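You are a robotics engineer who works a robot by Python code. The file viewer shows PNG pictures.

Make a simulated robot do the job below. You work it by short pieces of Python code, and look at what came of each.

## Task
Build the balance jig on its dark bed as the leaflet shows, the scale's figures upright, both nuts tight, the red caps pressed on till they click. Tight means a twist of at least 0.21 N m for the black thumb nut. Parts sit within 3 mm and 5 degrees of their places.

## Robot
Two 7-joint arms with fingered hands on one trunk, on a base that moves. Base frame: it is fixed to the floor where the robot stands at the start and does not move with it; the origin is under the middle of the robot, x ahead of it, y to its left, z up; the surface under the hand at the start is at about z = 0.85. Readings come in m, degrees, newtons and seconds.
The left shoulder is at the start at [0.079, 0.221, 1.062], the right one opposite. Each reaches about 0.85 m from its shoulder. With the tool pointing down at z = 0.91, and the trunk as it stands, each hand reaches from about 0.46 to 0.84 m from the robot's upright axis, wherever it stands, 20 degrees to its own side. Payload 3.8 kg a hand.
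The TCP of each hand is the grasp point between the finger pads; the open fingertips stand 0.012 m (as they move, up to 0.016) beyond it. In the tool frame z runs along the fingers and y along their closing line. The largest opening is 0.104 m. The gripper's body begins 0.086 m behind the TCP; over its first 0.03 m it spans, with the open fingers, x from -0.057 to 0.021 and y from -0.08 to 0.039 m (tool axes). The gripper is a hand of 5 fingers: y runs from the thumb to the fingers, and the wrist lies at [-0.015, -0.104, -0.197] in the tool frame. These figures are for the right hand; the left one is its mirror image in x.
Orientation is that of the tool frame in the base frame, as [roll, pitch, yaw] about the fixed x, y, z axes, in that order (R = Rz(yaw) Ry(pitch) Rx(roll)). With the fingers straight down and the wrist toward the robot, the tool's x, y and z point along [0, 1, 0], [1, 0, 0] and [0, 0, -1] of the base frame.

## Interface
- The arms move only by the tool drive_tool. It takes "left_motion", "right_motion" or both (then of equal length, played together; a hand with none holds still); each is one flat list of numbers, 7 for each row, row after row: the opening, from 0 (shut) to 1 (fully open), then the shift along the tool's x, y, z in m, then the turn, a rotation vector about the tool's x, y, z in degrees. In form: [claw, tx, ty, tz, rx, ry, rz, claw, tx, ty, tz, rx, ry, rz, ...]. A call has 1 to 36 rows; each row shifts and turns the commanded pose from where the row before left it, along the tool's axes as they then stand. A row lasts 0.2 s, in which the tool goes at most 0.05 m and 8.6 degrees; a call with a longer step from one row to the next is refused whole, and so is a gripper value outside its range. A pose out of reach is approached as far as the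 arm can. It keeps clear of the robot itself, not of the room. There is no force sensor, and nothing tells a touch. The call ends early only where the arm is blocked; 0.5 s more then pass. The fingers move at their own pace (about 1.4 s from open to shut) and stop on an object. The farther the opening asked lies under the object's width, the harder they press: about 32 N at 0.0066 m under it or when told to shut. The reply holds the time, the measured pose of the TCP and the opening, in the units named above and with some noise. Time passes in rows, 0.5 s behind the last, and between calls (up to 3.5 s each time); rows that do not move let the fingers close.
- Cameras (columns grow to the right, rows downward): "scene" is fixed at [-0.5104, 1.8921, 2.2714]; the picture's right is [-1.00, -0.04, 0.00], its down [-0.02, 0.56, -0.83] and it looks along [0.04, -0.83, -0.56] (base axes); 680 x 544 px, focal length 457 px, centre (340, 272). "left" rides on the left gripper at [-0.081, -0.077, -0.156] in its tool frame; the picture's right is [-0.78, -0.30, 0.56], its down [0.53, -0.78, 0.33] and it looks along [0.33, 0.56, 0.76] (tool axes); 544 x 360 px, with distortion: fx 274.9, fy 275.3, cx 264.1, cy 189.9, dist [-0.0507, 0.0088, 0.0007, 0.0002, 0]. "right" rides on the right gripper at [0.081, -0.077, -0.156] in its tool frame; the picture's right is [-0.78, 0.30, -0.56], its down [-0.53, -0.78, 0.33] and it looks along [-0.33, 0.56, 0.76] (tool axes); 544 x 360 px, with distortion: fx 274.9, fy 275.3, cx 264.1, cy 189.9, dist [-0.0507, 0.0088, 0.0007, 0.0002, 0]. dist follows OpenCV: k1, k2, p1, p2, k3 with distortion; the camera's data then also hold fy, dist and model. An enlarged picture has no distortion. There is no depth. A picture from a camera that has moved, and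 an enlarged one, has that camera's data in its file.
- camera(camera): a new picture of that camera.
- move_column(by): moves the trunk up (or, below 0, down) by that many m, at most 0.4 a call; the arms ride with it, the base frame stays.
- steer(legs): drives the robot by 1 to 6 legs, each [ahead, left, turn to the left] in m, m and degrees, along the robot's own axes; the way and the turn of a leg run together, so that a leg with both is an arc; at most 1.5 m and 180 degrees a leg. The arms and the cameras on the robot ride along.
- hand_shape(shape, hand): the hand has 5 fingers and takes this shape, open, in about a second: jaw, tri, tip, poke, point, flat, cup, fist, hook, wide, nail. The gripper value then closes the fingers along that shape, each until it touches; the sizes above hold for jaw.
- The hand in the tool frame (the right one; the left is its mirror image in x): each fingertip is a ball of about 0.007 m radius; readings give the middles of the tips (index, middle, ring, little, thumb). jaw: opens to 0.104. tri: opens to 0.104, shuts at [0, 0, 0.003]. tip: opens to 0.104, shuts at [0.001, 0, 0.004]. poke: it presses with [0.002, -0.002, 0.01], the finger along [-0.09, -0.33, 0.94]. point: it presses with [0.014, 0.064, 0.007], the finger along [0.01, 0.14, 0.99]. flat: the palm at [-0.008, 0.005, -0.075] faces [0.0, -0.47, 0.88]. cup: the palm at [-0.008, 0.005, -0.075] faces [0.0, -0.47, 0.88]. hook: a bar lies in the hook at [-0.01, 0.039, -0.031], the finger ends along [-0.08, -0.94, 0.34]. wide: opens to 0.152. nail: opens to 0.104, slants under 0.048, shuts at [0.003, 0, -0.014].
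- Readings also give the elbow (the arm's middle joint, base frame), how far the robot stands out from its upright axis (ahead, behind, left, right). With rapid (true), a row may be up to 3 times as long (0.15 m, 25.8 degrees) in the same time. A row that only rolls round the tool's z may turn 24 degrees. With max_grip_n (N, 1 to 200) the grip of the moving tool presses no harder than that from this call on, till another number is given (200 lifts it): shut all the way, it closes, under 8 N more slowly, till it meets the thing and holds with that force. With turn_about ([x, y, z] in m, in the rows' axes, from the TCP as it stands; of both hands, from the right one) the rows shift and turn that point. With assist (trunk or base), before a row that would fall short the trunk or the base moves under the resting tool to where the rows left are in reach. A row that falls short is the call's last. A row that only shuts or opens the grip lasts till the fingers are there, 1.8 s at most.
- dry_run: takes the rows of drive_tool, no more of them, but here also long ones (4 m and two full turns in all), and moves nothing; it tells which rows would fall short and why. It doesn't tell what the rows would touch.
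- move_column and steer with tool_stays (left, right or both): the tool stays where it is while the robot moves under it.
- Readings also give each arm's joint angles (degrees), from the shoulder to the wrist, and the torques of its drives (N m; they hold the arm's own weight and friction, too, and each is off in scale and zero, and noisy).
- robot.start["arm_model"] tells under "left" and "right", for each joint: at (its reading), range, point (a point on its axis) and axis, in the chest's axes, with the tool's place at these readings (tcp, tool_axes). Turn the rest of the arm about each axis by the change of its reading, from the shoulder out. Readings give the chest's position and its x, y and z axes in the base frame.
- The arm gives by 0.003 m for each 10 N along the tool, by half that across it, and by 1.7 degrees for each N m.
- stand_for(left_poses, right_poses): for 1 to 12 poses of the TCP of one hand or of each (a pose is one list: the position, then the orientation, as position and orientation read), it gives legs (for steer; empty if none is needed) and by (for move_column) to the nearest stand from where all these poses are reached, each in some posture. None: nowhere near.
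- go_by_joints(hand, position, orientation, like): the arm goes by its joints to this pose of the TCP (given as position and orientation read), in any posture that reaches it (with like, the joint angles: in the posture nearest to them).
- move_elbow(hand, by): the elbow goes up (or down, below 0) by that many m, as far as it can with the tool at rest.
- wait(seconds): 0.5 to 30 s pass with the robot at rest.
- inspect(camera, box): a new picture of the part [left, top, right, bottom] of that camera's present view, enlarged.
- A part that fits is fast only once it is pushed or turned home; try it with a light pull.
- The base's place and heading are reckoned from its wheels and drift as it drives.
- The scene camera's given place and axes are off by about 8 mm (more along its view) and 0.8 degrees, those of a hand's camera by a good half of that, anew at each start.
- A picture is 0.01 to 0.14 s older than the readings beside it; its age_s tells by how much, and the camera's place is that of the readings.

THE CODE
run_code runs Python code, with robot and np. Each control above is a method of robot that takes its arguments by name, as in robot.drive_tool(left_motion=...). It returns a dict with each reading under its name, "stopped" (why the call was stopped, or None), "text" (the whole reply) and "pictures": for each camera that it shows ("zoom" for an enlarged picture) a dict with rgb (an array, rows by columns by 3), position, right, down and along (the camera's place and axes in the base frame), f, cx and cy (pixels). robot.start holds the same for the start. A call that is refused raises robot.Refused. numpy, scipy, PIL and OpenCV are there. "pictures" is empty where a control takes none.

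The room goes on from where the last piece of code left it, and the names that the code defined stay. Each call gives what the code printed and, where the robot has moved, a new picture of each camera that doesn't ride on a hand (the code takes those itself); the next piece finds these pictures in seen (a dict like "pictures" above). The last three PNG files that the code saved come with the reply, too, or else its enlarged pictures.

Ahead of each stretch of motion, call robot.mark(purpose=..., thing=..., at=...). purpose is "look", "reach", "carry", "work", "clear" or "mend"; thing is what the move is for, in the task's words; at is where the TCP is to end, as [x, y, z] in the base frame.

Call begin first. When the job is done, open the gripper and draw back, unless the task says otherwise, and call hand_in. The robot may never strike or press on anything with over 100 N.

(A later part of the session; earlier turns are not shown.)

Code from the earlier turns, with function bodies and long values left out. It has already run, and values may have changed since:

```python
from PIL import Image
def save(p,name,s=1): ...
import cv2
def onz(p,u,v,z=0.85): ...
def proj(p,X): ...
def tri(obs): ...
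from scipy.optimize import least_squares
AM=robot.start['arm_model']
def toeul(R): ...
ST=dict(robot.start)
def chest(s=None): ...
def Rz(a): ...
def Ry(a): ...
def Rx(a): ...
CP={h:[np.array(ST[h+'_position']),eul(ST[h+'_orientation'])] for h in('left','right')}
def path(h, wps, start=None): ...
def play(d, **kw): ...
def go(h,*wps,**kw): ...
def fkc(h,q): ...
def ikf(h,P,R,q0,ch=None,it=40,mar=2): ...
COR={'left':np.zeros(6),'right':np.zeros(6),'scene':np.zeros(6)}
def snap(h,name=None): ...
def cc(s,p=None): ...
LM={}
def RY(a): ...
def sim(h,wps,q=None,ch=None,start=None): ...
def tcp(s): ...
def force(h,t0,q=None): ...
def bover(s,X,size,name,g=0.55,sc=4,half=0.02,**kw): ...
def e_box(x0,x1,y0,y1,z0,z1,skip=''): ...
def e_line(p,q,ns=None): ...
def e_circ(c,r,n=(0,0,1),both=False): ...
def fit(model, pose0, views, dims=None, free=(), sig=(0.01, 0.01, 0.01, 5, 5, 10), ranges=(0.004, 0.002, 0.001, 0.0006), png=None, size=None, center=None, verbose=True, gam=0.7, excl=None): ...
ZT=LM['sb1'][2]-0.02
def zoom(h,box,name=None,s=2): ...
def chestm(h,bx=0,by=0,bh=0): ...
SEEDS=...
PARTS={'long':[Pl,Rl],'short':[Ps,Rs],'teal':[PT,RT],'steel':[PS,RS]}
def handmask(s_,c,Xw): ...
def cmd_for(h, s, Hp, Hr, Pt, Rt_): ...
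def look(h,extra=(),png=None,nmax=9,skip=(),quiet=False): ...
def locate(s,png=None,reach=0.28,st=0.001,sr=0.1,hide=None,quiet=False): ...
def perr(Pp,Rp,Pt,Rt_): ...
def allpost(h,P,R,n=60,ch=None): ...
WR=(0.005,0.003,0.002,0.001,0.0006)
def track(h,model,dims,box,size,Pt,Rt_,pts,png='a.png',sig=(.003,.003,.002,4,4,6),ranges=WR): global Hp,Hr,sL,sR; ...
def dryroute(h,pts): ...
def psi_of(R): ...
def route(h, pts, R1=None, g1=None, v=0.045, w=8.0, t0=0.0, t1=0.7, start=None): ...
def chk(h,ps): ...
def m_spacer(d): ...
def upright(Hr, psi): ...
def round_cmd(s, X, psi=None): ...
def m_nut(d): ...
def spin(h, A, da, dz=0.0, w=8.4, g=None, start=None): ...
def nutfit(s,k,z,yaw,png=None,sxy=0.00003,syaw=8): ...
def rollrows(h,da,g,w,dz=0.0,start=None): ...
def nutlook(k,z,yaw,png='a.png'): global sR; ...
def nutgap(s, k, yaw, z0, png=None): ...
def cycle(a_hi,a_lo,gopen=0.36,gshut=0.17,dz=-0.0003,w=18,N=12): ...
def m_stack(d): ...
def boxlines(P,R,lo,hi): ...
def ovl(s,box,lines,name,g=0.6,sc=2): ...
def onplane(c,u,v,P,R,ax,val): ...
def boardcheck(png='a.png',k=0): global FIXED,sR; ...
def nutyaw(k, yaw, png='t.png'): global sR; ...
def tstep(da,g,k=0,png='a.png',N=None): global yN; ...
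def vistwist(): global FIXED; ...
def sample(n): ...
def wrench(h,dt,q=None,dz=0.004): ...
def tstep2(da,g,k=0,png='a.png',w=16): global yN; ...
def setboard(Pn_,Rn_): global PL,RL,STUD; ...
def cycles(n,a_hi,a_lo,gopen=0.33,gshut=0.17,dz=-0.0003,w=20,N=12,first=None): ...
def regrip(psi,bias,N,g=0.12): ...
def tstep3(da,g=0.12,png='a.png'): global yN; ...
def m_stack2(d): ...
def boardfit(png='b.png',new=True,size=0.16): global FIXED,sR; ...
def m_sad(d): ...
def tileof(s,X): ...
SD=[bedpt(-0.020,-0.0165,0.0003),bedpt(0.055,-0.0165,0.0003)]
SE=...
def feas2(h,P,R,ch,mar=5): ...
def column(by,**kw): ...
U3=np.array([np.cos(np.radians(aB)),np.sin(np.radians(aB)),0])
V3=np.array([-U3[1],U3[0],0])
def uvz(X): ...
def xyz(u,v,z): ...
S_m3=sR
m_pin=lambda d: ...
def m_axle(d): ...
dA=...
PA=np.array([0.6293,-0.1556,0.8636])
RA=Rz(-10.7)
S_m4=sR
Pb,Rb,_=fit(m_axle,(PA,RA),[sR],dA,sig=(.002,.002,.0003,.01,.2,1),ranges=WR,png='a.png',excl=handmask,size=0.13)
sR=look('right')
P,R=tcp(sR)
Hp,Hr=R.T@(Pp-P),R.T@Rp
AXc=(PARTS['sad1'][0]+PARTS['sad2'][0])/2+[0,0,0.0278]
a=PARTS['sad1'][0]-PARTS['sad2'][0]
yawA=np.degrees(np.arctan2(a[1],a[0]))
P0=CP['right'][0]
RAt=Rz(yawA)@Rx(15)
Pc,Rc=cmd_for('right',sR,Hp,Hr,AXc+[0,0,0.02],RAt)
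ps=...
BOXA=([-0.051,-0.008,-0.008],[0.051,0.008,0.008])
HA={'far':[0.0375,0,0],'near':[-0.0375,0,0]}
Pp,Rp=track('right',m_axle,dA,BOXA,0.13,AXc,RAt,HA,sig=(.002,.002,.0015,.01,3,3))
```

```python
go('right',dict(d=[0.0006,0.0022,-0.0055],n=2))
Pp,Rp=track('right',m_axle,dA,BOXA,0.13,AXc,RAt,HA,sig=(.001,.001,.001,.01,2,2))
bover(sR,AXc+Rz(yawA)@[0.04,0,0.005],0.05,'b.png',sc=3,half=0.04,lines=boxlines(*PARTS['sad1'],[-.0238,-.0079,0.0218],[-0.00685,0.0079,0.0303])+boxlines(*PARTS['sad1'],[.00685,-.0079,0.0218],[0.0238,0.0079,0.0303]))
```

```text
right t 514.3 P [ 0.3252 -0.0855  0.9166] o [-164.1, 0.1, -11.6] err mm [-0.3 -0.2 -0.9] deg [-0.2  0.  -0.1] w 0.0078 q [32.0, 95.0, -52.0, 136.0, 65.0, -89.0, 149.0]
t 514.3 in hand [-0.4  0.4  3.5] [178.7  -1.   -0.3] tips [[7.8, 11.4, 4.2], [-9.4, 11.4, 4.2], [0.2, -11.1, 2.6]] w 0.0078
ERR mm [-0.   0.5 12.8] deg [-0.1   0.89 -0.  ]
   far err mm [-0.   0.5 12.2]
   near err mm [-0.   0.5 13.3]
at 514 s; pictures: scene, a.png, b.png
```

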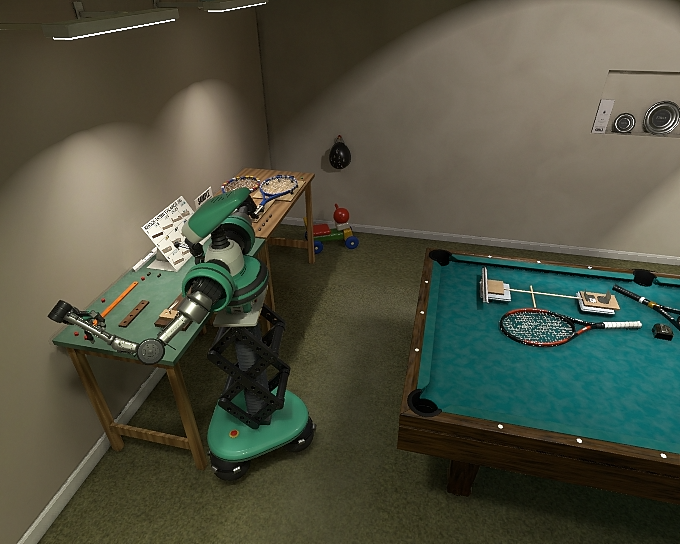

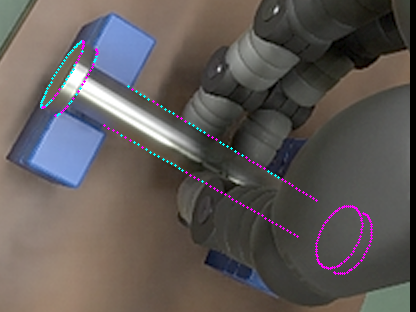

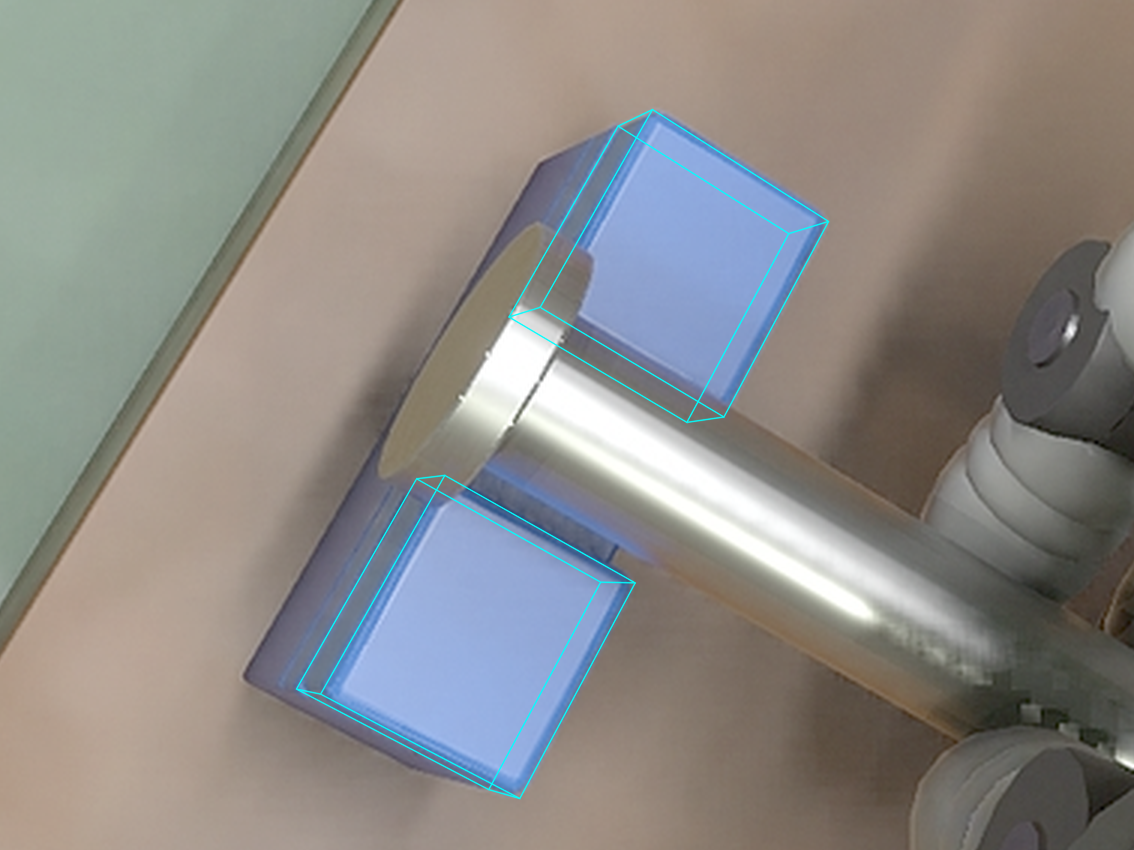

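```python
t0=np.array(ST['right_joint torques'])
go('right',dict(d=[0,-0.0003,-0.0135],n=3))
print(force('right',t0))
Pp,Rp=track('right',m_axle,dA,BOXA,0.13,AXc,RAt,HA,sig=(.001,.001,.001,.01,2,2))
bover(sR,AXc+Rz(yawA)@[0.04,0,0.0],0.05,'b.png',sc=3,half=0.04)
```

```text
right t 515.2 P [ 0.3255 -0.0869  0.9037] o [-164.0, 0.0, -11.6] err mm [-0.  -1.3 -0.3] deg [-0.1 -0.1 -0.1] w 0.0077 q [31.0, 94.0, -53.0, 135.0, 63.0, -88.0, 149.0]
[-0.9647 -0.5082 -3.7705]
t 515.2 in hand [-0.3  0.3  3.3] [178.9  -0.3  -0.8] tips [[7.8, 11.4, 4.2], [-9.4, 11.4, 4.2], [0.2, -11.1, 2.6]] w 0.0077
ERR mm [-1.   1.5 -0. ] deg [0.05 0.11 0.4 ]
   far err mm [-1.   1.8 -0.1]
   near err mm [-1.1  1.3  0. ]
at 515 s; pictures: scene, a.png, b.png
```

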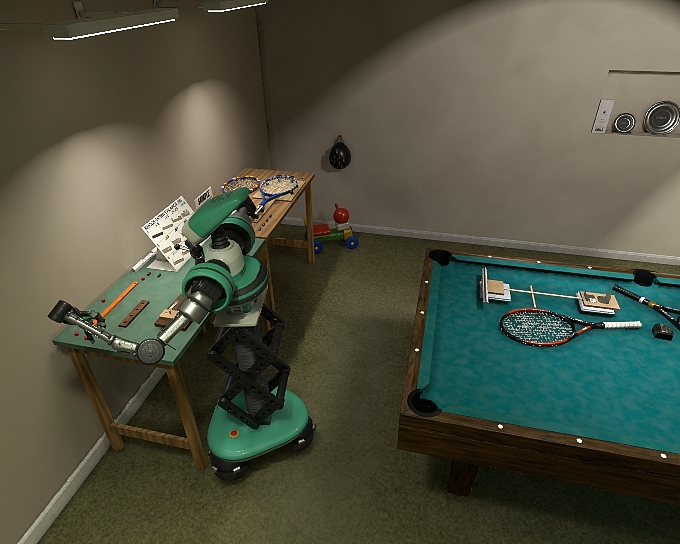

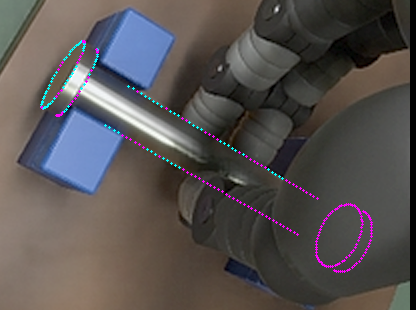

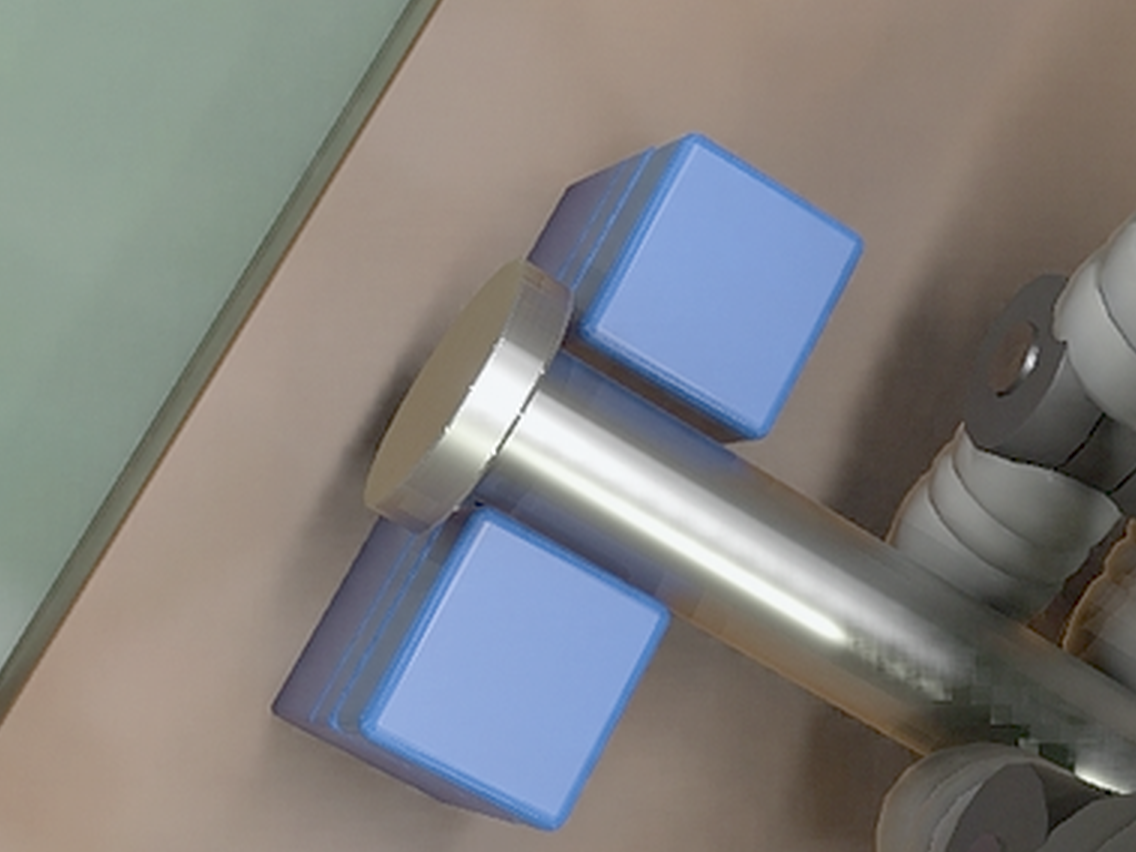

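```python
c3_,c4_=cc(S_m3,S_m3['z'][-4]),cc(S_m4,S_m4['z'][-4])
print([t['k'] for t in S_m3['z']],[t['k'] for t in S_m4['z']])
Image.fromarray(np.vstack([np.hstack([t['rgb'][:358,:540] for t in S_m4['z'][-4:-2]]),np.hstack([t['rgb'][:358,:540] for t in S_m4['z'][-2:]])])).save('a.png')
for nm,(u,v) in dict(near=(112,312),far=(57,215)).items(): X=onz(c3_,u,v,ZT);print(nm,X,uvz(X))
c3b=cc(S_m3,S_m3['z'][-3]);X=onz(c3b,944-540,213,ZT);print('other end',X,uvz(X))
print('table edge',uvz(onz(c3_,0,128,ZT)),uvz(onz(c3b,539,101,ZT)))
c3c=cc(S_m3,S_m3['z'][-2]);print('foot corner',uvz(onz(c3c,210,433-358,ZT)))
```

```text
[6.0, 6.0, 2.6268173505474497, 2.3757216024292984, 2.621718626337561, 5.4, 5.4, 5.4, 5.4] [4.997574795536016, 1.4927459869845232, 5.4, 5.4, 5.4, 5.4]
near [ 0.7467 -0.185   0.8497] [ 0.768  -0.045   0.8497]
far [ 0.769  -0.1892  0.8497] [ 0.7907 -0.045   0.8497]
other end [ 0.6974 -0.4589  0.8497] [ 0.7696 -0.3234  0.8497]
table edge [ 0.8112 -0.0432  0.8497] [ 0.8101 -0.48    0.8497]
foot corner [ 0.7318 -0.097   0.8497]
at 515 s; pictures: a.png
```

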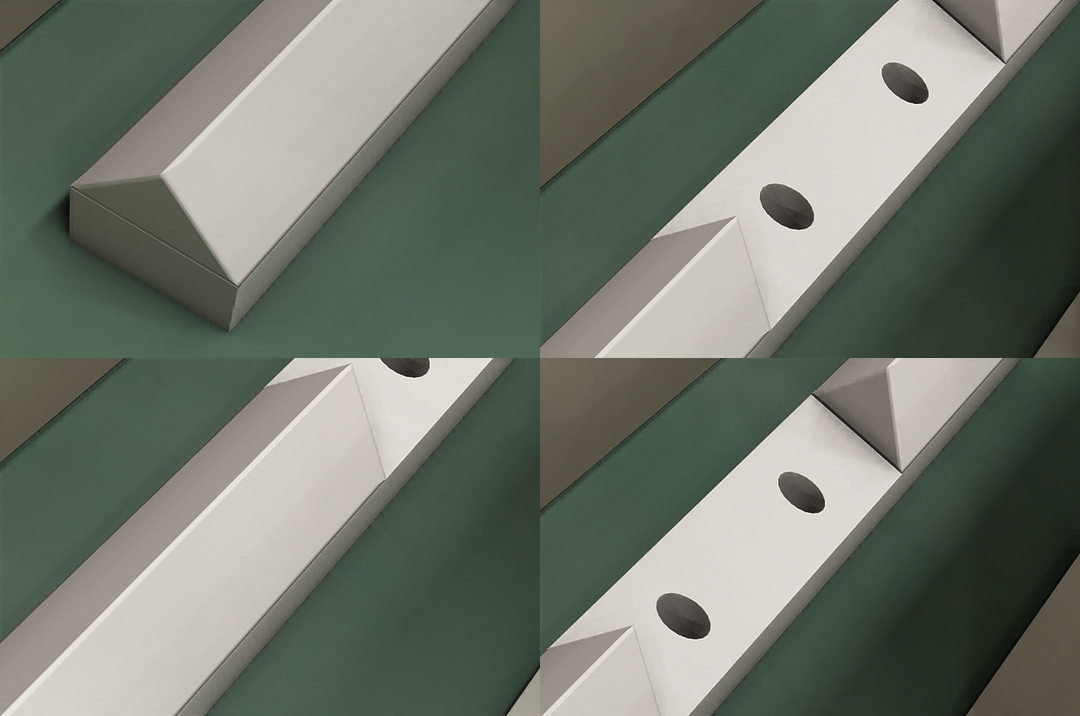

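```python
def m_bar(d):
    L,W,h,H,m,s,r=d['L']/2,d['W']/2,d['h'],d['H'],d['m']/2,d['s']/2,d['r']
    E=e_box(-L,L,-W,W,0,h);nz=np.array([0,H-h,W]);nz=nz/np.linalg.norm(nz);ns={1:nz,-1:nz*[1,-1,1]}
    for sg in(1,-1):
        E+=e_line([sg*m,0,H],[sg*L,0,H])+e_circ([sg*s,0,h],r)
        for w in(1,-1):
            E+=e_line([sg*L,w*W,h],[sg*L,0,H],[ns[w],np.array([sg,0,0.])])+e_line([sg*m,w*W,h],[sg*m,0,H],[ns[w],np.array([-sg,0,0.])])
        E+=e_line([sg*m,-W,h],[sg*m,W,h],[np.array([-sg,0,0.])])
    return E
c4b=cc(S_m4,S_m4['z'][-3])
print('apex',uvz(tri([(c3_,148,162),(c4_,161,176)])[0]),'corner top',uvz(tri([(c3_,140,267),(c4_,237,286)])[0]),uvz(tri([(c3_,87,171),(c4_,72,187)])[0]),'bottom',uvz(tri([(c3_,112,312),(c4_,229,331)])[0]))
print('holes',uvz(tri([(c3b,654-540,186),(c4b,787-540,206)])[0]),uvz(tri([(c3b,762-540,175),(c4b,905-540,83)])[0]),'inner apex',uvz(tri([(c3b,629-540,145),(c4b,736-540,217)])[0]))
dB=dict(L=0.28,W=0.022,h=0.012,H=0.026,m=0.088,s=0.048,r=0.0046)
VB=[(S_m3,t) for t in S_m3['z'][-4:-2]]+[(S_m4,t) for t in S_m4['z'][-4:-1]]
PB,RB,dB=fit(m_bar,(xyz(0.7797,-0.185,ZT),Rz(79.44)),VB,dB,free=('L','W','h','H','m','r'),sig=(.003,.003,.0003,.1,.1,2),ranges=WR,png='a.png')
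print(uvz(PB))
```

```text
apex [ 0.778  -0.0427  0.8804] corner top [ 0.7673 -0.0431  0.8648] [ 0.7883 -0.0426  0.8656] bottom [ 0.7669 -0.0431  0.8516]
holes [ 0.7787 -0.1584  0.8644] [ 0.7787 -0.2052  0.865 ] inner apex [ 0.7783 -0.1321  0.8805]
fit P [ 0.7322 -0.321   0.851 ] rpy [ 0.15  0.1  79.73] moved mm [-0.4  3.8  1.3] deg [-0.1  0.2  0.3] sd [0.01 0.06 0.05] [0.02 0.05 0.01] {'L': np.float64(277.2), 'W': np.float64(21.4), 'h': np.float64(14.3), 'H': np.float64(29.9), 'm': np.float64(98.3), 'r': np.float64(4.7)}
[ 0.7786 -0.1814  0.851 ]
at 515 s; pictures: none, as the robot has not moved
```

```python
PB=xyz(0.7786,-0.1825,ZT);RB=Rz(79.7);dB.update(L=0.279,W=0.0216,h=0.0148,H=0.0305,m=0.099,r=0.0046);PARTS['bar']=(PB,RB)
sS=snap('scene');print(COR.keys())
t=zoom('scene',[30,390,180,510]);c=cc(sS,t)
im=(255*(cv2.resize(t['rgb'],None,fx=2,fy=2,interpolation=cv2.INTER_CUBIC)/255.)**0.6).astype(np.uint8)
for u_,col in((0.80,(255,0,0)),(0.85,(0,255,0)),(0.90,(0,255,255))):
    cv2.polylines(im,[np.round(((proj(c,[xyz(u_,v_,0) for v_ in np.linspace(0,1.4,10)])+.5)*2-.5)*16).astype(np.int32)],False,col,1,cv2.LINE_AA,4)
Image.fromarray(im).save('a.png')
t2=zoom('scene',[30,250,180,370]);c=cc(sS,t2)
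im=(255*(cv2.resize(t2['rgb'],None,fx=2,fy=2,interpolation=cv2.INTER_CUBIC)/255.)**0.6).astype(np.uint8)
cv2.polylines(im,[np.round(((proj(c,[xyz(0.811,v_,ZT) for v_ in np.linspace(-0.3,0.7,10)])+.5)*2-.5)*16).astype(np.int32)],False,(255,0,0),1,cv2.LINE_AA,4)
Image.fromarray(im).save('b.png')
```

```text
dict_keys(['left', 'right', 'scene'])
at 515 s; pictures: a.png, b.png
```

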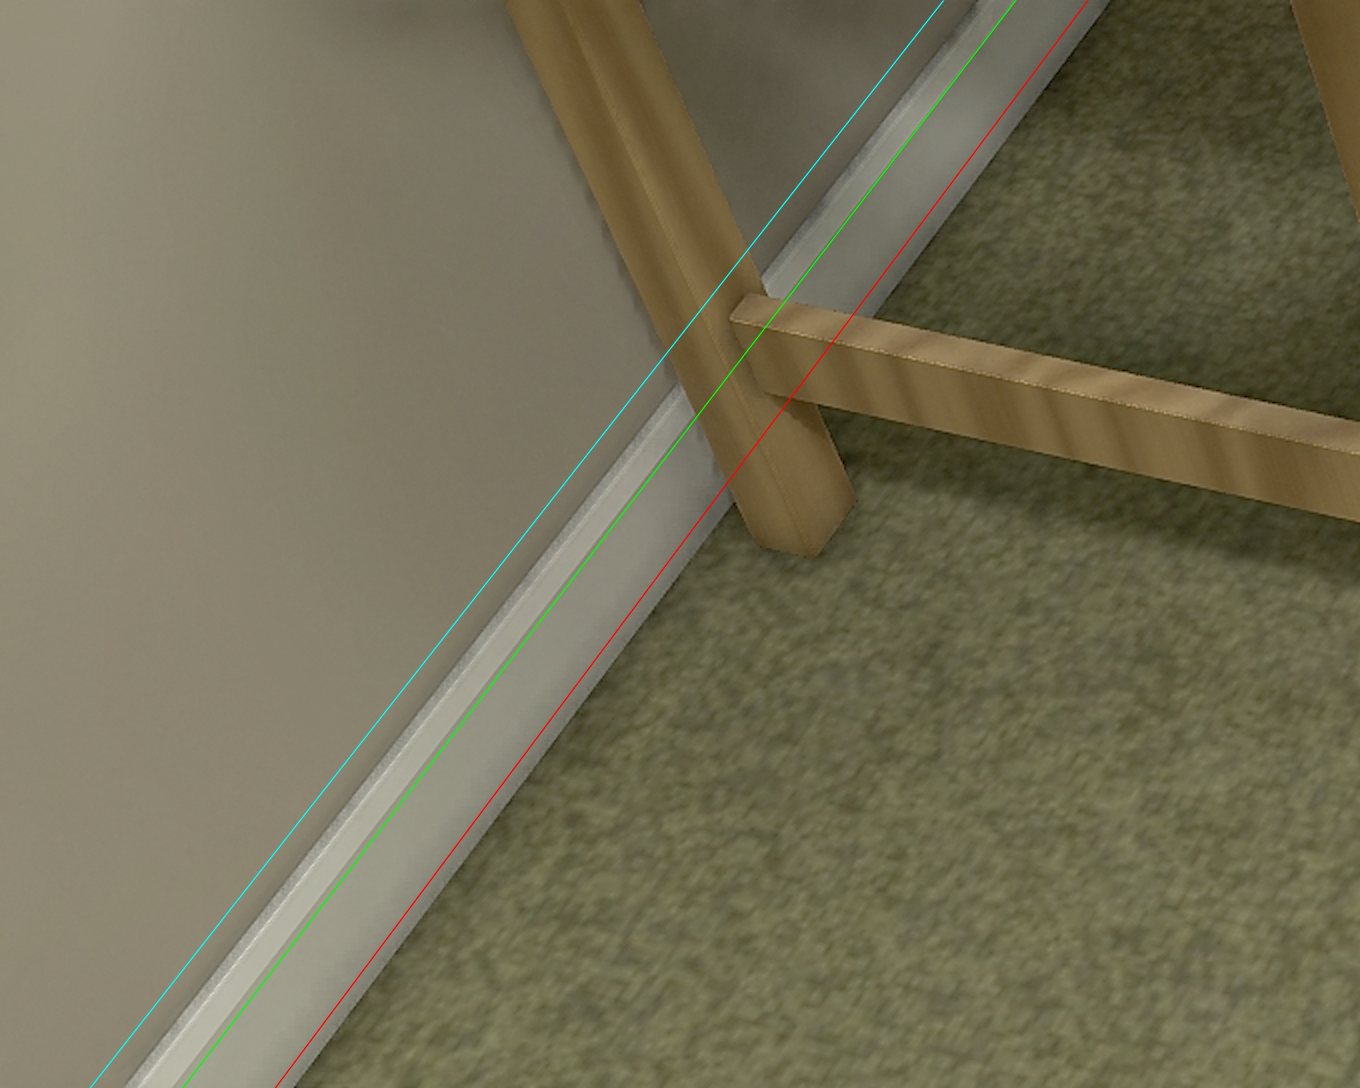

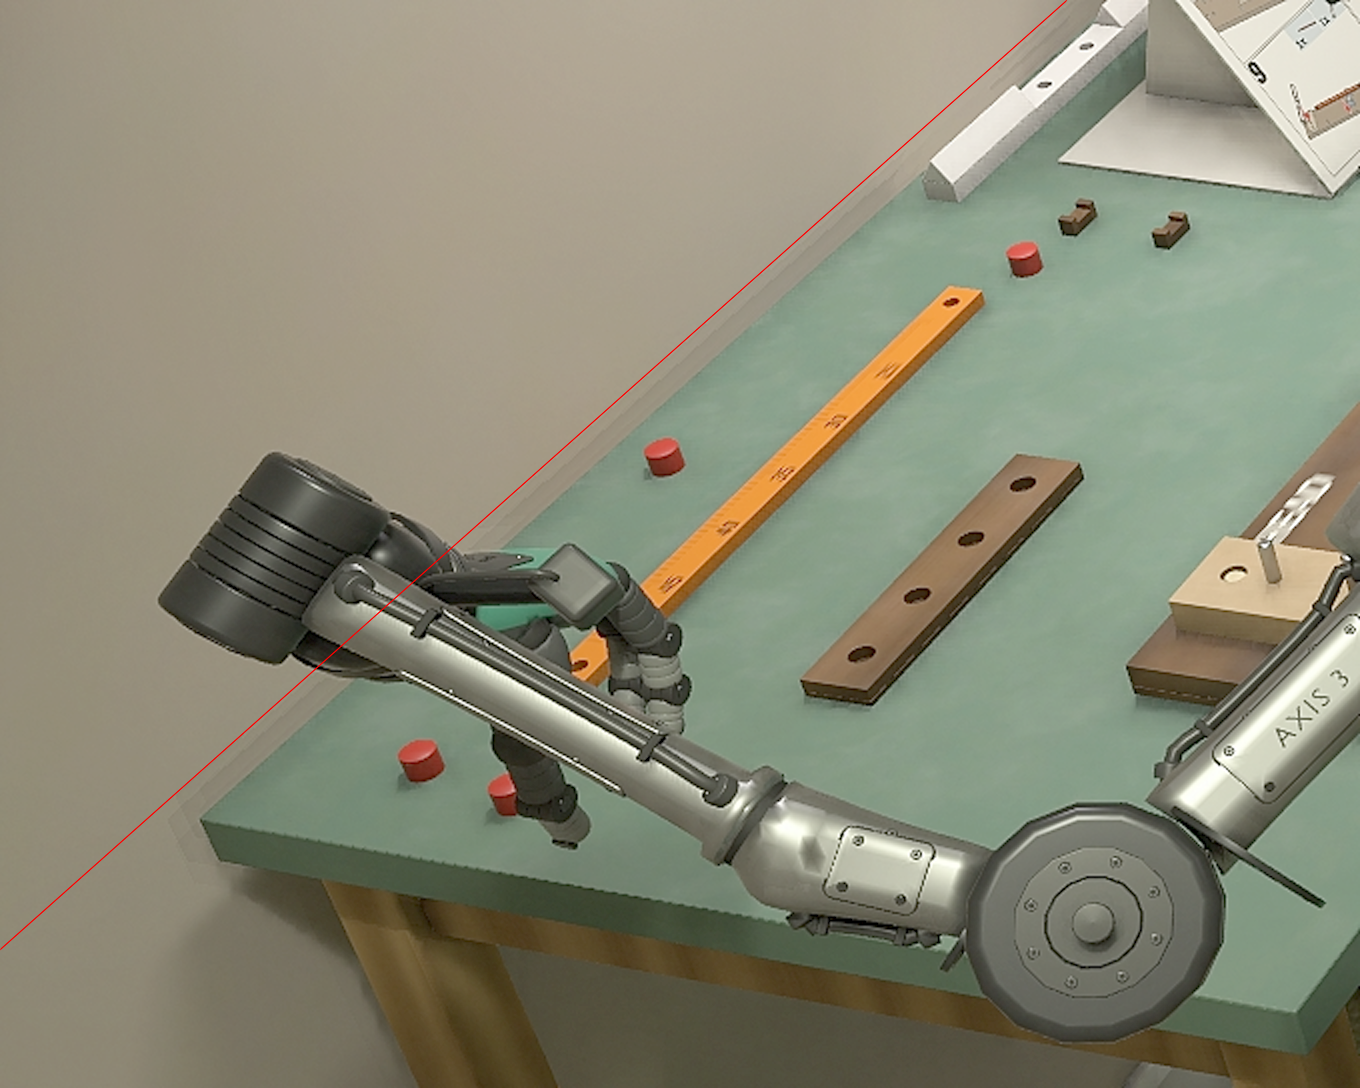

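```python
print(COR['scene'])
c0=cc(sS,t2)
obsS=[(LM['c1'],(419,752)),(LM['c2'],(662,448)),(LM['c3'],(1024,252)),(LM['sc2'],(951,302)),(LM['sc1'],(578,665)),(PB+RB@[0.024,0,0.0148],(1045,85)),(PB+RB@[-0.024,0,0.0148],(1086,46))]
def resS(x):
    sS['d']=x;c=cc(sS,t2)
    return np.r_[np.concatenate([((proj(c,X)[0]+.5)*2-.5-uv)/1.5 for X,uv in obsS]),x[:3]/0.012,x[3:]/np.radians(0.8)]
so=least_squares(resS,np.zeros(6),x_scale=1e-2);print(so.x,so.fun.round(1));sS['d']=so.x
c=cc(sS,t)
for uv in ((297,1085),(700,548),(1105,3)): print('skirting foot',uvz(onz(c,(uv[0]+.5)/2-.5,(uv[1]+.5)/2-.5,0)))
for zz in (0.08,0.10,0.12): print(zz,'top front',uvz(onz(c,178/2,1085/2,zz)),'top back',uvz(onz(c,130/2,1085/2,zz)))
print('leg foot',[uvz(onz(c,a/2,b/2,0)) for a,b in((757,546),(818,557),(857,503))])
c=cc(sS,t2);print('table corner',uvz(onz(c,202/2,818/2,ZT)))
```

```text
[0. 0. 0. 0. 0. 0.]
[ 0.0008 -0.0013 -0.0012  0.0011 -0.0084  0.    ] [-0.8 -0.7 -0.3 -0.1 -0.7 -0.8  0.7  0.6  1.1  0.9 -0.4 -0.1  0.4  0.3  0.1 -0.1 -0.1  0.1 -0.6  0. ]
skirting foot [0.8125 0.8739 0.    ]
skirting foot [0.8125 0.5249 0.    ]
skirting foot [0.8153 0.0717 0.    ]
0.08 top front [0.816  0.9201 0.08  ] top back [0.8412 0.9261 0.08  ]
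0.1 top front [0.8008 0.9279 0.1   ] top back [0.8258 0.9337 0.1   ]
0.12 top front [0.7856 0.9356 0.12  ] top back [0.8103 0.9414 0.12  ]
leg foot [array([0.7781, 0.5157, 0.    ]), array([0.736 , 0.5138, 0.    ]), array([0.736 , 0.4741, 0.    ])]
table corner [0.8093 0.5422 0.8497]
at 515 s; pictures: none, as the robot has not moved
```

```python
print(LM['sc1'],LM['sc2'],LM['pS1'],LM['pS2'],[ (k,uvz(LM[k]).round(4).tolist()) for k in ('c1','c2','c3','c4','sc1','sc2','pS1','pS2')])
SCc=(LM['sc1']+LM['sc2'])/2;SCt=(LM['pS1']+LM['pS2'])/2
def pose6(P,R): return [float(x) for x in np.r_[P,toeul(R)]]
pl=pose6([SCt[0],SCt[1],0.866],RY(-10.6));pk=pose6([SCc[0],SCc[1],0.843],RY(-9.5))
for nm,kw in (('L place',dict(left_poses=[pl])),('L pick',dict(left_poses=[pk])),('L both',dict(left_poses=[pl,pk])),('R both',dict(right_poses=[pl,pk]))):
    r=robot.stand_for(**kw);print(nm,r['text'][:300])
print({k:v for k,v in ST.items() if k not in('text',) and ('base' in k or 'heading' in k or 'stand' in k)}, list(ST.keys()))
```

```text
[0.7532 0.2713 0.8597] [ 0.6972 -0.0643  0.8596] [0.2867 0.126  0.893 ] [ 0.2242 -0.2085  0.8929] [('c1', [0.7227, 0.4858, 0.8638]), ('c2', [0.7681, 0.2328, 0.8638]), ('c3', [0.6833, 0.0114, 0.8638]), ('c4', [0.6599, 0.4978, 0.8638]), ('sc1', [0.6908, 0.4047, 0.8597]), ('sc2', [0.6971, 0.0645, 0.8596]), ('pS1', [0.2587, 0.1764, 0.893]), ('pS2', [0.2586, -0.1639, 0.8929])]
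L place legs: [[-0.075, -0.075, 0.0]]
by: 0.0
L pick legs: [[0.075, -0.15, 0.0]]
by: -0.1
L both legs: [[-0.075, -0.15, 0.0], [0.0, 0.0, -30.0]]
by: -0.2
R both legs: [[-0.075, 0.075, 0.0], [0.0, 0.0, 15.0]]
by: -0.3
{'robot x, y, heading': [0.0404, 0.279, -0.2], 'stands out': [0.52, 0.345, 0.5, 0.582]} ['stopped', 'text', 'time', 'left_position', 'left_orientation', 'left_width', 'left_shape', 'left_fingertips', 'left_joint angles', 'left_joint torques', 'left_elbow', 'right_position', 'right_orientation', 'right_width', 'right_shape', 'right_fingertips', 'right_joint angles', 'right_joint torques', 'right_elbow', 'trunk travel left (down, up)', 'robot x, y, heading', 'stands out', 'chest position', 'chest axes', 'pictures', 'arm_model', "right joints allow a turn about the tool's z of", "left joints allow a turn about the tool's z of"]
at 515 s; pictures: scene
```

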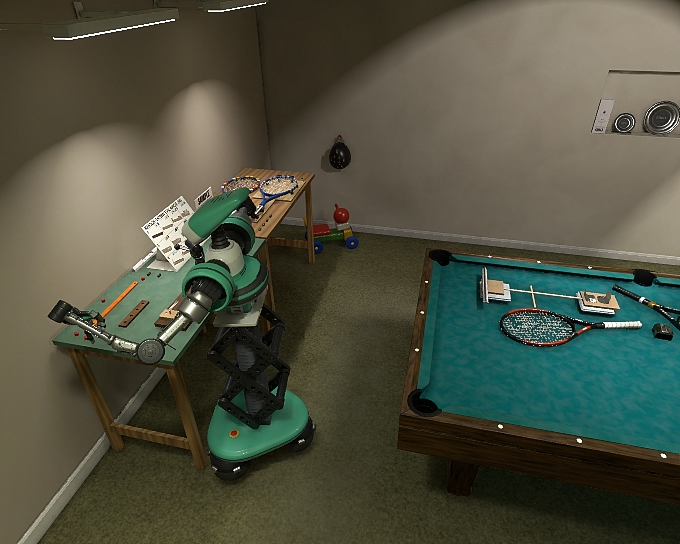

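```python
print(SE, SEEDS)
PSH,RSH=PARTS['short'];BARt=PSH+[0,0,0.02]
def bestq(h,P,R,ch,base,mar=8,seeds=None):
    sg=1 if h=='left' else -1;rg=np.array(AM[h]['range']);best=None
    for q0 in (seeds or SDS[h]):
        q,e=ikf(h,P,R,np.array(q0,float),ch,30,mar)
        if e>1e-3 or q[3]<25: continue
        pts=fkc(h,np.radians(q))[2];el=pts[3];wr=ch[1]@pts[5]+ch[0]
        if np.hypot(*(wr[:2]-base[:2]))<0.2: continue
        if el[0]<0.2 and sg*el[1]<0.24: continue
        if (ch[1]@el+ch[0])[2]<1.0: continue
        m=np.minimum(q-rg[:,0],rg[:,1]-q).min()
        if best is None or m>best[0]: best=(m,q)
    return best
SDS={'right':[[60,50,-80,90,30,-70,80],[90,80,-110,120,60,-60,0],[90,50,-100,110,100,-60,-70],[60,40,-70,60,40,-80,110]],'left':[[60,50,80,90,-30,-70,-80],[90,80,110,120,-60,-60,0],[90,50,100,110,-100,-60,70],[60,40,70,60,-40,-80,-110]]}
print(AM['left']['range'])
allpost('left',np.array([SCt[0],SCt[1],0.866]),RY(-10.6),n=60,ch=chestm(-0.04,-0.035,0.129,-30))
allpost('left',np.array([SCc[0],SCc[1],0.843]),RY(-9.5),n=60,ch=chestm(-0.04,-0.035,0.129,-30))
```

```text
[[55, 45, -55, 90, 70, -55, 0], [80, 16, -88, 48, 57, -105, 135], [90, 130, -108, 120, 84, -33, -5], [100, 90, -100, 120, 55, -90, 100], [90, 110, -100, 100, 125, -85, -100], [45, 30, -45, 70, 35, -65, 40], [10, 138, -74, 128, 138, 15, -9]] [[55, 45, -55, 90, 70, -55, 0], [45, 90, -60, 110, 100, -40, -60], [60, 40, -60, 90, 10, -60, 80], [40, 80, -50, 100, -20, -50, 110], [60, 60, -60, 80, 130, -60, -110], [40, 100, -60, 90, -60, -50, 150]]
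[[-66.0, 170.0], [-23.0, 147.0], [-147.0, 147.0], [2.0, 144.0], [-164.0, 164.0], [-115.0, 115.0], [-172.0, 172.0]]
    m7 [129, 16, -92, 137, -97, 106, -43] elbow [0.42 0.19 1.12]
    m7 [140, 15, -98, 137, 88, -96, 138] elbow [0.39 0.19 1.17]
    m43 [101, 60, -78, 88, 59, -72, 51] elbow [0.42 0.39 1.  ]
    m28 [70, 46, -31, 88, 37, -87, 37] elbow [0.42 0.35 0.91]
    m23 [134, 56, -124, 88, 74, -57, 58] elbow [0.42 0.39 1.09]
    m22 [71, 47, -32, 88, -142, 87, -142] elbow [0.42 0.36 0.91]
    m20 [65, -2, 21, 88, -18, -95, -6] elbow [0.36 0.16 0.84]
at 515 s; pictures: none, as the robot has not moved
```

```python
import time as _t
SDS['left']=SDS['right']=[[80,50,-80,90,45,-75,70],[100,40,-100,120,70,-95,130],[90,90,-110,120,60,-55,0],[90,60,-100,110,110,-60,-80]]
tt=_t.time()
TL={'scpick':('left',np.array([SCc[0],SCc[1],0.843]),RY(-9.5)),'scplace':('left',np.array([SCt[0],SCt[1],0.866]),RY(-10.6)),'scplace_up':('left',np.array([SCt[0],SCt[1],0.92]),RY(-10.6)),'barplace':('right',BARt+[0,0,0.014],RY(79.4))}
for b in ((-0.035,0.13,-30),(-0.06,0.13,-15),(-0.04,0.05,-10),(-0.08,0.0,-10),(-0.1,-0.08,-10),(0.0,0.18,-30),(-0.02,0.2,-15),(-0.06,0.05,-30)):
    for hh in (0.0,0.1,0.2):
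        ch=chestm(hh,*b);o=[]
        for k,(h,P_,R_) in TL.items():
            r=bestq(h,P_,R_,ch,np.array(b),mar=4);o.append('%s:%s'%(k,'-' if r is None else '%d/q4=%d'%(r[0],r[1][3])))
        print(b,hh,o)
print(_t.time()-tt)
```

```text
(-0.035, 0.13, -30) 0.0 ['scpick:52/q4=83', 'scplace:6/q4=136', 'scplace_up:5/q4=134', 'barplace:12/q4=86']
(-0.035, 0.13, -30) 0.1 ['scpick:61/q4=66', 'scplace:15/q4=127', 'scplace_up:12/q4=130', 'barplace:11/q4=79']
(-0.035, 0.13, -30) 0.2 ['scpick:23/q4=25', 'scplace:25/q4=112', 'scplace_up:23/q4=118', 'barplace:8/q4=62']
(-0.06, 0.13, -15) 0.0 ['scpick:47/q4=52', 'scplace:12/q4=125', 'scplace_up:9/q4=124', 'barplace:29/q4=95']
(-0.06, 0.13, -15) 0.1 ['scpick:-', 'scplace:23/q4=117', 'scplace_up:20/q4=120', 'barplace:28/q4=87']
(-0.06, 0.13, -15) 0.2 ['scpick:-', 'scplace:26/q4=102', 'scplace_up:27/q4=108', 'barplace:22/q4=69']
(-0.04, 0.05, -10) 0.0 ['scpick:54/q4=62', 'scplace:4/q4=139', 'scplace_up:5/q4=138', 'barplace:22/q4=92']
(-0.04, 0.05, -10) 0.1 ['scpick:33/q4=35', 'scplace:12/q4=131', 'scplace_up:9/q4=134', 'barplace:21/q4=84']
(-0.04, 0.05, -10) 0.2 ['scpick:-', 'scplace:25/q4=116', 'scplace_up:21/q4=122', 'barplace:16/q4=67']
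(-0.08, 0.0, -10) 0.0 ['scpick:45/q4=47', 'scplace:-', 'scplace_up:-', 'barplace:9/q4=72']
(-0.08, 0.0, -10) 0.1 ['scpick:-', 'scplace:7/q4=136', 'scplace_up:4/q4=139', 'barplace:7/q4=62']
(-0.08, 0.0, -10) 0.2 ['scpick:-', 'scplace:24/q4=119', 'scplace_up:17/q4=126', 'barplace:-']
(-0.1, -0.08, -10) 0.0 ['scpick:34/q4=36', 'scplace:-', 'scplace_up:-', 'barplace:-']
(-0.1, -0.08, -10) 0.1 ['scpick:-', 'scplace:-', 'scplace_up:-', 'barplace:-']
(-0.1, -0.08, -10) 0.2 ['scpick:-', 'scplace:17/q4=126', 'scplace_up:10/q4=133', 'barplace:-']
(0.0, 0.18, -30) 0.0 ['scpick:49/q4=88', 'scplace:5/q4=125', 'scplace_up:5/q4=124', 'barplace:23/q4=101']
(0.0, 0.18, -30) 0.1 ['scpick:56/q4=71', 'scplace:14/q4=117', 'scplace_up:11/q4=120', 'barplace:24/q4=94']
(0.0, 0.18, -30) 0.2 ['scpick:36/q4=38', 'scplace:23/q4=102', 'scplace_up:22/q4=109', 'barplace:20/q4=79']
(-0.02, 0.2, -15) 0.0 ['scpick:41/q4=57', 'scplace:10/q4=110', 'scplace_up:7/q4=109', 'barplace:31/q4=112']
(-0.02, 0.2, -15) 0.1 ['scpick:-', 'scplace:12/q4=103', 'scplace_up:14/q4=106', 'barplace:39/q4=104']
(-0.02, 0.2, -15) 0.2 ['scpick:-', 'scplace:19/q4=89', 'scplace_up:18/q4=95', 'barplace:39/q4=89']
(-0.06, 0.05, -30) 0.0 ['scpick:53/q4=81', 'scplace:-', 'scplace_up:-', 'barplace:-']
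(-0.06, 0.05, -30) 0.1 ['scpick:62/q4=64', 'scplace:-', 'scplace_up:-', 'barplace:-']
(-0.06, 0.05, -30) 0.2 ['scpick:-', 'scplace:18/q4=125', 'scplace_up:12/q4=131', 'barplace:-']
2.6568753719329834
at 515 s; pictures: none, as the robot has not moved
```

```python
RE=RY(-10.3)@Ry(-16);print('wrist',uvz(RE@[-0.015,-0.104,-0.197]),'index',uvz(RE@[0.009,0,0]))
if (RE@[-0.015,-0.104,-0.197])@V3<0: RE=RY(-10.3)@Ry(16);print('wrist',uvz(RE@[-0.015,-0.104,-0.197]),'index',uvz(RE@[0.009,0,0]))
TL={'end':('right',xyz(0.778,-0.060,ZT+0.015),RE),'dragged':('right',xyz(0.765,0.13,ZT+0.017),RE),'mid':('right',xyz(0.765,0.005,ZT+0.014),RY(-10.3)),'barplace':('right',BARt+[0,0,0.014],RY(79.4)),'barplace_up':('right',BARt+[0,0,0.055],RY(79.4))}
for hh in (0.03,0.05,0.07,0.09,0.12):
    ch=chestm(hh,0.04,0.279,-0.2);o=[]
    for k,(h,P_,R_) in TL.items():
        r=bestq(h,P_,R_,ch,np.array([0.04,0.279]),mar=3);o.append('%s:%s'%(k,'-' if r is None else '%d %s'%(r[0],r[1].round().astype(int).tolist())))
    print(hh,*o,sep='\n    ')
```

```text
wrist [-0.1042  0.0394  0.1935] index [-0.      0.0087 -0.0025]
0.03
    end:48 [102, 47, -98, 51, 68, -52, 19]
    dragged:50 [101, 31, -96, 58, 57, -65, 41]
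    mid:55 [89, 49, -73, 58, 67, -57, 21]
    barplace:-
    barplace_up:3 [94, 62, -71, 141, 97, -63, 0]
0.05
    end:43 [98, 44, -98, 46, 69, -50, 18]
    dragged:49 [98, 29, -97, 53, 57, -62, 41]
    mid:51 [87, 47, -75, 54, 67, -54, 20]
    barplace:3 [103, 63, -96, 141, 89, -50, -2]
    barplace_up:3 [108, 63, -92, 140, 98, -54, -3]
0.07
    end:37 [87, 40, -79, 40, 58, -51, 14]
    dragged:46 [88, 26, -82, 48, 46, -63, 36]
    mid:47 [84, 44, -76, 49, 68, -50, 19]
    barplace:5 [100, 62, -99, 139, 86, -47, -3]
    barplace_up:4 [104, 62, -95, 139, 94, -51, -4]
0.09
    end:29 [92, 35, -105, 31, 79, -42, 13]
    dragged:39 [85, 23, -83, 42, 47, -59, 35]
    mid:40 [92, 41, -102, 43, 88, -40, 18]
    barplace:7 [99, 61, -103, 137, 84, -44, -4]
    barplace_up:6 [103, 62, -99, 138, 91, -48, -5]
0.12
    end:-
    dragged:24 [86, 15, -102, 26, 64, -49, 33]
    mid:27 [84, 33, -97, 29, 91, -39, 9]
    barplace:11 [94, 59, -107, 133, 80, -40, -6]
    barplace_up:9 [98, 60, -103, 135, 87, -44, -6]
at 515 s; pictures: none, as the robot has not moved
```

```python
P0=CP['right'][0]
robot.mark(purpose='clear',thing='steel axle',at=list(P0+[0,0,0.05]))
ps=path('right',[dict(g=0.29,jump=True,n=1),dict(d=[0.004,0,0.05],n=3)])
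play({'right':ps})
sR=look('right',quiet=True);locate(sR)
Pp,Rp,_=fit(m_axle,(AXc,RAt),[sR],dA,sig=(.002,.002,.001,.01,2,2),ranges=WR,png='a.png',excl=handmask,size=0.13);perr(Pp,Rp,(SD[0]+SD[1])/2+[0,0,0.0278],Rz(-10.56)@Rx(15))
save(sR['p'],'b.png',2)
ps=route('right',[(np.array([0.42,-0.075,0.965]),-80),(np.array([0.55,-0.065,0.965]),-42)],R1=RY(-42))
chk('right',ps)
q=sim('right',[(p,r) for p,r,g in ps[1::2]]+[ps[-1][:2]])
```

```text
right t 517.5 P [ 0.3295 -0.0824  0.9517] o [-164.1, 0.1, -11.5] err mm [-0.   3.2 -2.3] deg [-0.2  0.   0. ] w 0.0306 q [35.0, 97.0, -48.0, 138.0, 71.0, -92.0, 147.0]
  located: tcp [ 0.3292 -0.0833  0.9515] shift [-0.2 -0.4  0. ] -cmd [-0.3  2.2 -2.5] deg [-0.07 -0.03 -0.13] 6 tiles
fit P [ 0.3249 -0.0838  0.8997] rpy [ 15.04  -0.18 -10.78] moved mm [-0.1  1.   0.3] deg [-0.  -0.2  0.2] sd [0.11 0.07 0.51] [0.01 0.23 0.08] {}
ERR mm [0.5 0.9 0.3] deg [ 0.   -0.19 -0.22]
9 rows: every row is in reach
right 
[ 0.3843 -0.0788  0.9624] q [37.0, 83.0, -43.0, 131.0, 62.0, -103.0, 132.0] err 0.0000 worst 0.0000 elbow [ 0.12 -0.23  1.2 ]
[ 0.4378 -0.0734  0.965 ] q [41.0, 73.0, -45.0, 123.0, 51.0, -106.0, 115.0] err 0.0000 worst 0.0000 elbow [ 0.15 -0.22  1.17]
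[ 0.488 -0.069  0.965] q [46.0, 67.0, -48.0, 117.0, 42.0, -102.0, 100.0] err 0.0000 worst 0.0000 elbow [ 0.17 -0.2   1.15]
[ 0.5315 -0.0659  0.965 ] q [49.0, 64.0, -50.0, 112.0, 37.0, -94.0, 86.0] err 0.0000 worst 0.0000 elbow [ 0.19 -0.2   1.15]
[ 0.55  -0.065  0.965] q [49.0, 63.0, -51.0, 110.0, 36.0, -89.0, 81.0] err 0.0000 worst 0.0000 elbow [ 0.19 -0.19  1.14]
at 518 s; pictures: scene, a.png, b.png
```

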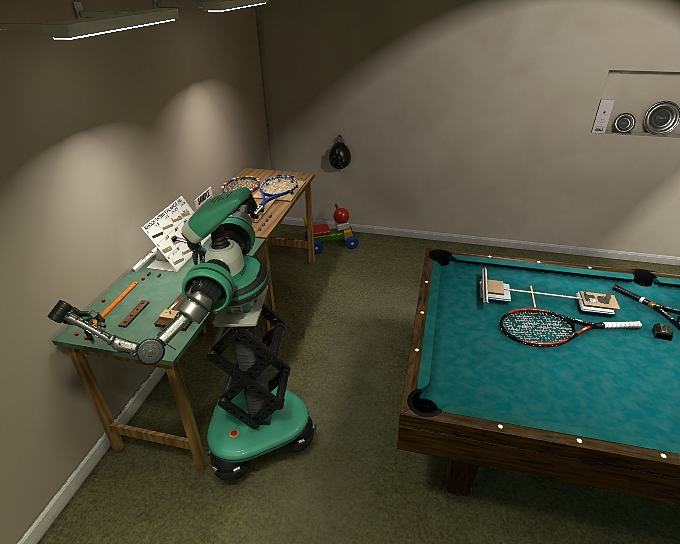

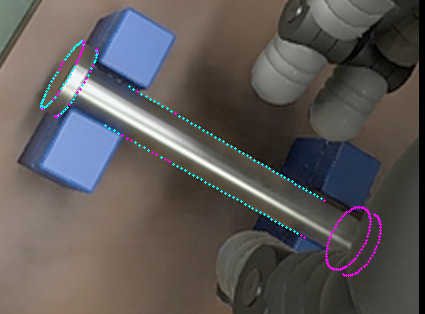

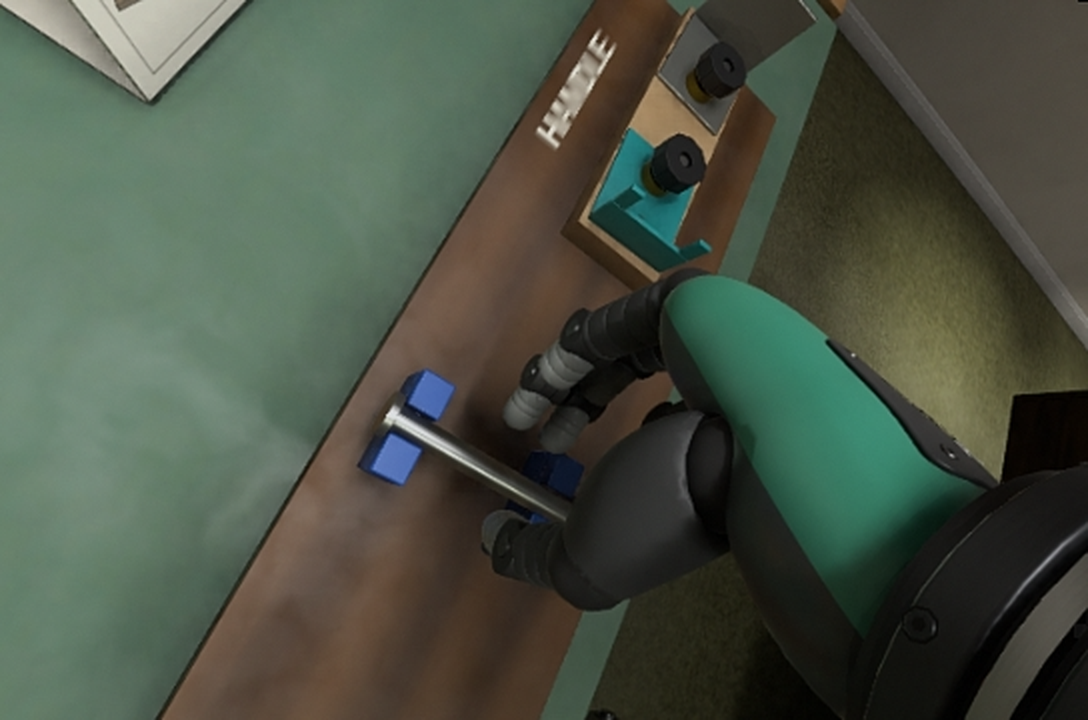

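```python
PARTS['axle']=(np.r_[Pp[:2],0.8994],Rz(toeul(Rp)[2]))
RE=RY(-10.3)@Ry(-16)@Rx(-1)
HTB=np.array([0,-0.0008,0.0035])   # middle between the balls
Xe=xyz(0.7781,-0.060,ZT+0.0121);Pe=Xe-RE@HTB
robot.mark(purpose='reach',thing='white cross bar',at=list(Pe))
play({'right':ps})
column(-0.085,tool_stays='right')
Ph=Pe+np.array([0,0,0.036])-0.012*U3+0.012*V3
ps=route('right',[(xyz(0.68,0.01,0.945),-20),(Ph,psi_of(RE))],R1=RE)
chk('right',ps+path('right',[dict(P=Pe,n=2)],start=ps[-1]))
def armpts(h,q,ch=None):
    c,C=ch or chest();return fkc(h,np.radians(q))[2]@C.T+c
def leafdist(X):
    # distance of a point from the leaflet's sheet
    a=uvz(X);p0=np.array([0.546,0.85]);p1=np.array([0.697,1.11]);t=np.clip((a[[0,2]]-p0)@(p1-p0)/((p1-p0)@(p1-p0)),0,1)
    return np.hypot(np.linalg.norm(a[[0,2]]-p0-t*(p1-p0)),max(0,a[1]+0.098))
q=np.array(ST['right_joint angles'])
for p,r,g in ps+[(Pe,RE,0)]:
    q,e=ikf('right',p,r,q);A=armpts('right',q);print(q.round(),uvz(A[3]).round(2),uvz(A[5]).round(3),'forearm-leaflet %.3f'%min(leafdist(A[3]+(A[5]-A[3])*t) for t in np.linspace(0,1,20)))
```

```text
right t 519.8 P [ 0.5499 -0.0633  0.9634] o [179.9, 0.4, 48.0] err mm [-0.1  1.7 -1.6] deg [-0.4  0.2  0. ] w 0.0306 q [51.0, 63.0, -53.0, 110.0, 36.0, -89.0, 81.0]
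left moved [ -0.8  -1.8 -84.4] now [0.4983 0.5983 1.005 ] q [48.0, 49.0, -7.0, 93.0, 95.0, -114.0, -60.0]
right moved [-0.1 -0.8  1.5] now [ 0.5498 -0.0641  0.9649] q [61.0, 67.0, -46.0, 117.0, 44.0, -99.0, 78.0]
521.8 [-0.225, 0.231] [0.0541, 0.2776, 1.1528]
8 rows: every row is in reach
right 
[ 64.  64. -47. 110.  43. -94.  67.] [ 0.26 -0.15  1.08] [0.488 0.072 1.16 ] forearm-leaflet 0.266
[ 66.  60. -49. 100.  42. -89.  55.] [ 0.27 -0.14  1.08] [0.526 0.061 1.154] forearm-leaflet 0.232
[ 69.  55. -51.  89.  41. -82.  43.] [ 0.29 -0.12  1.07] [0.566 0.047 1.144] forearm-leaflet 0.195
[ 72.  51. -52.  77.  41. -76.  32.] [ 0.31 -0.1   1.07] [0.603 0.03  1.131] forearm-leaflet 0.158
[ 74.  47. -54.  64.  41. -68.  22.] [ 0.32 -0.08  1.07] [0.634 0.011 1.113] forearm-leaflet 0.123
[ 76.  42. -55.  51.  41. -61.  13.] [ 0.33 -0.06  1.08] [ 0.659 -0.008  1.093] forearm-leaflet 0.093
[ 76.  37. -55.  40.  41. -54.   9.] [ 0.34 -0.04  1.07] [ 0.671 -0.02   1.057] forearm-leaflet 0.078
at 522 s; pictures: scene
```

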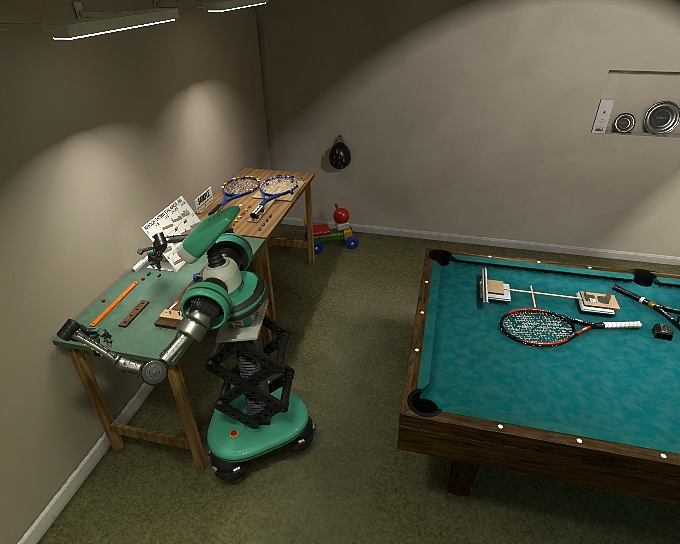

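```python
play({'right':ps})
sR=look('right');save(sR['p'],'b.png',2);P,R=tcp(sR)
Pb,Rb,_=fit(m_bar,(PB,RB),[sR],dB,sig=(.002,.002,.0003,.1,.1,.5),ranges=WR,png='a.png',excl=handmask,center=PB+RB@[0.09,0,0.01],size=0.12)
print(uvz(Pb),uvz(P),ST['right_fingertips'],uvz(np.array(ST['right_elbow'])))
zoom('scene',[95,195,215,291],'c.png',2);
```

```text
right t 523.4 P [ 0.7447 -0.1862  0.8984] o [179.7, 15.6, 80.1] err mm [-0.5  0.5 -2.8] deg [0.5 0.6 0.2] w 0.0305 q [76.0, 41.0, -52.0, 50.0, 40.0, -62.0, 12.0]
snap 280 right used {'sc2': 0.12, 'c3': 0.12} not [] 
   tcp [ 0.7445 -0.1853  0.8977] -cmd mm [-0.7  1.5 -3.5] deg [0.48 0.56 0.18] -rd [-0.2  0.9 -0.7]
Traceback (most recent call last):
  File "code240", line 3, in <module>
    Pb,Rb,_=fit(m_bar,(PB,RB),[sR],dB,sig=(.002,.002,.0003,.1,.1,.5),ranges=WR,png='a.png',excl=handmask,center=PB+RB@[0.09,0,0.01],size=0.12)
            ~~~^^^^^^^^^^^^^^^^^^^^^^^^^^^^^^^^^^^^^^^^^^^^^^^^^^^^^^^^^^^^^^^^^^^^^^^^^^^^^^^^^^^^^^^^^^^^^^^^^^^^^^^^^^^^^^^^^^^^^^^^^^^^^^^
ValueError: need at least one array to concatenate
at 523 s; pictures: scene, b.png
```

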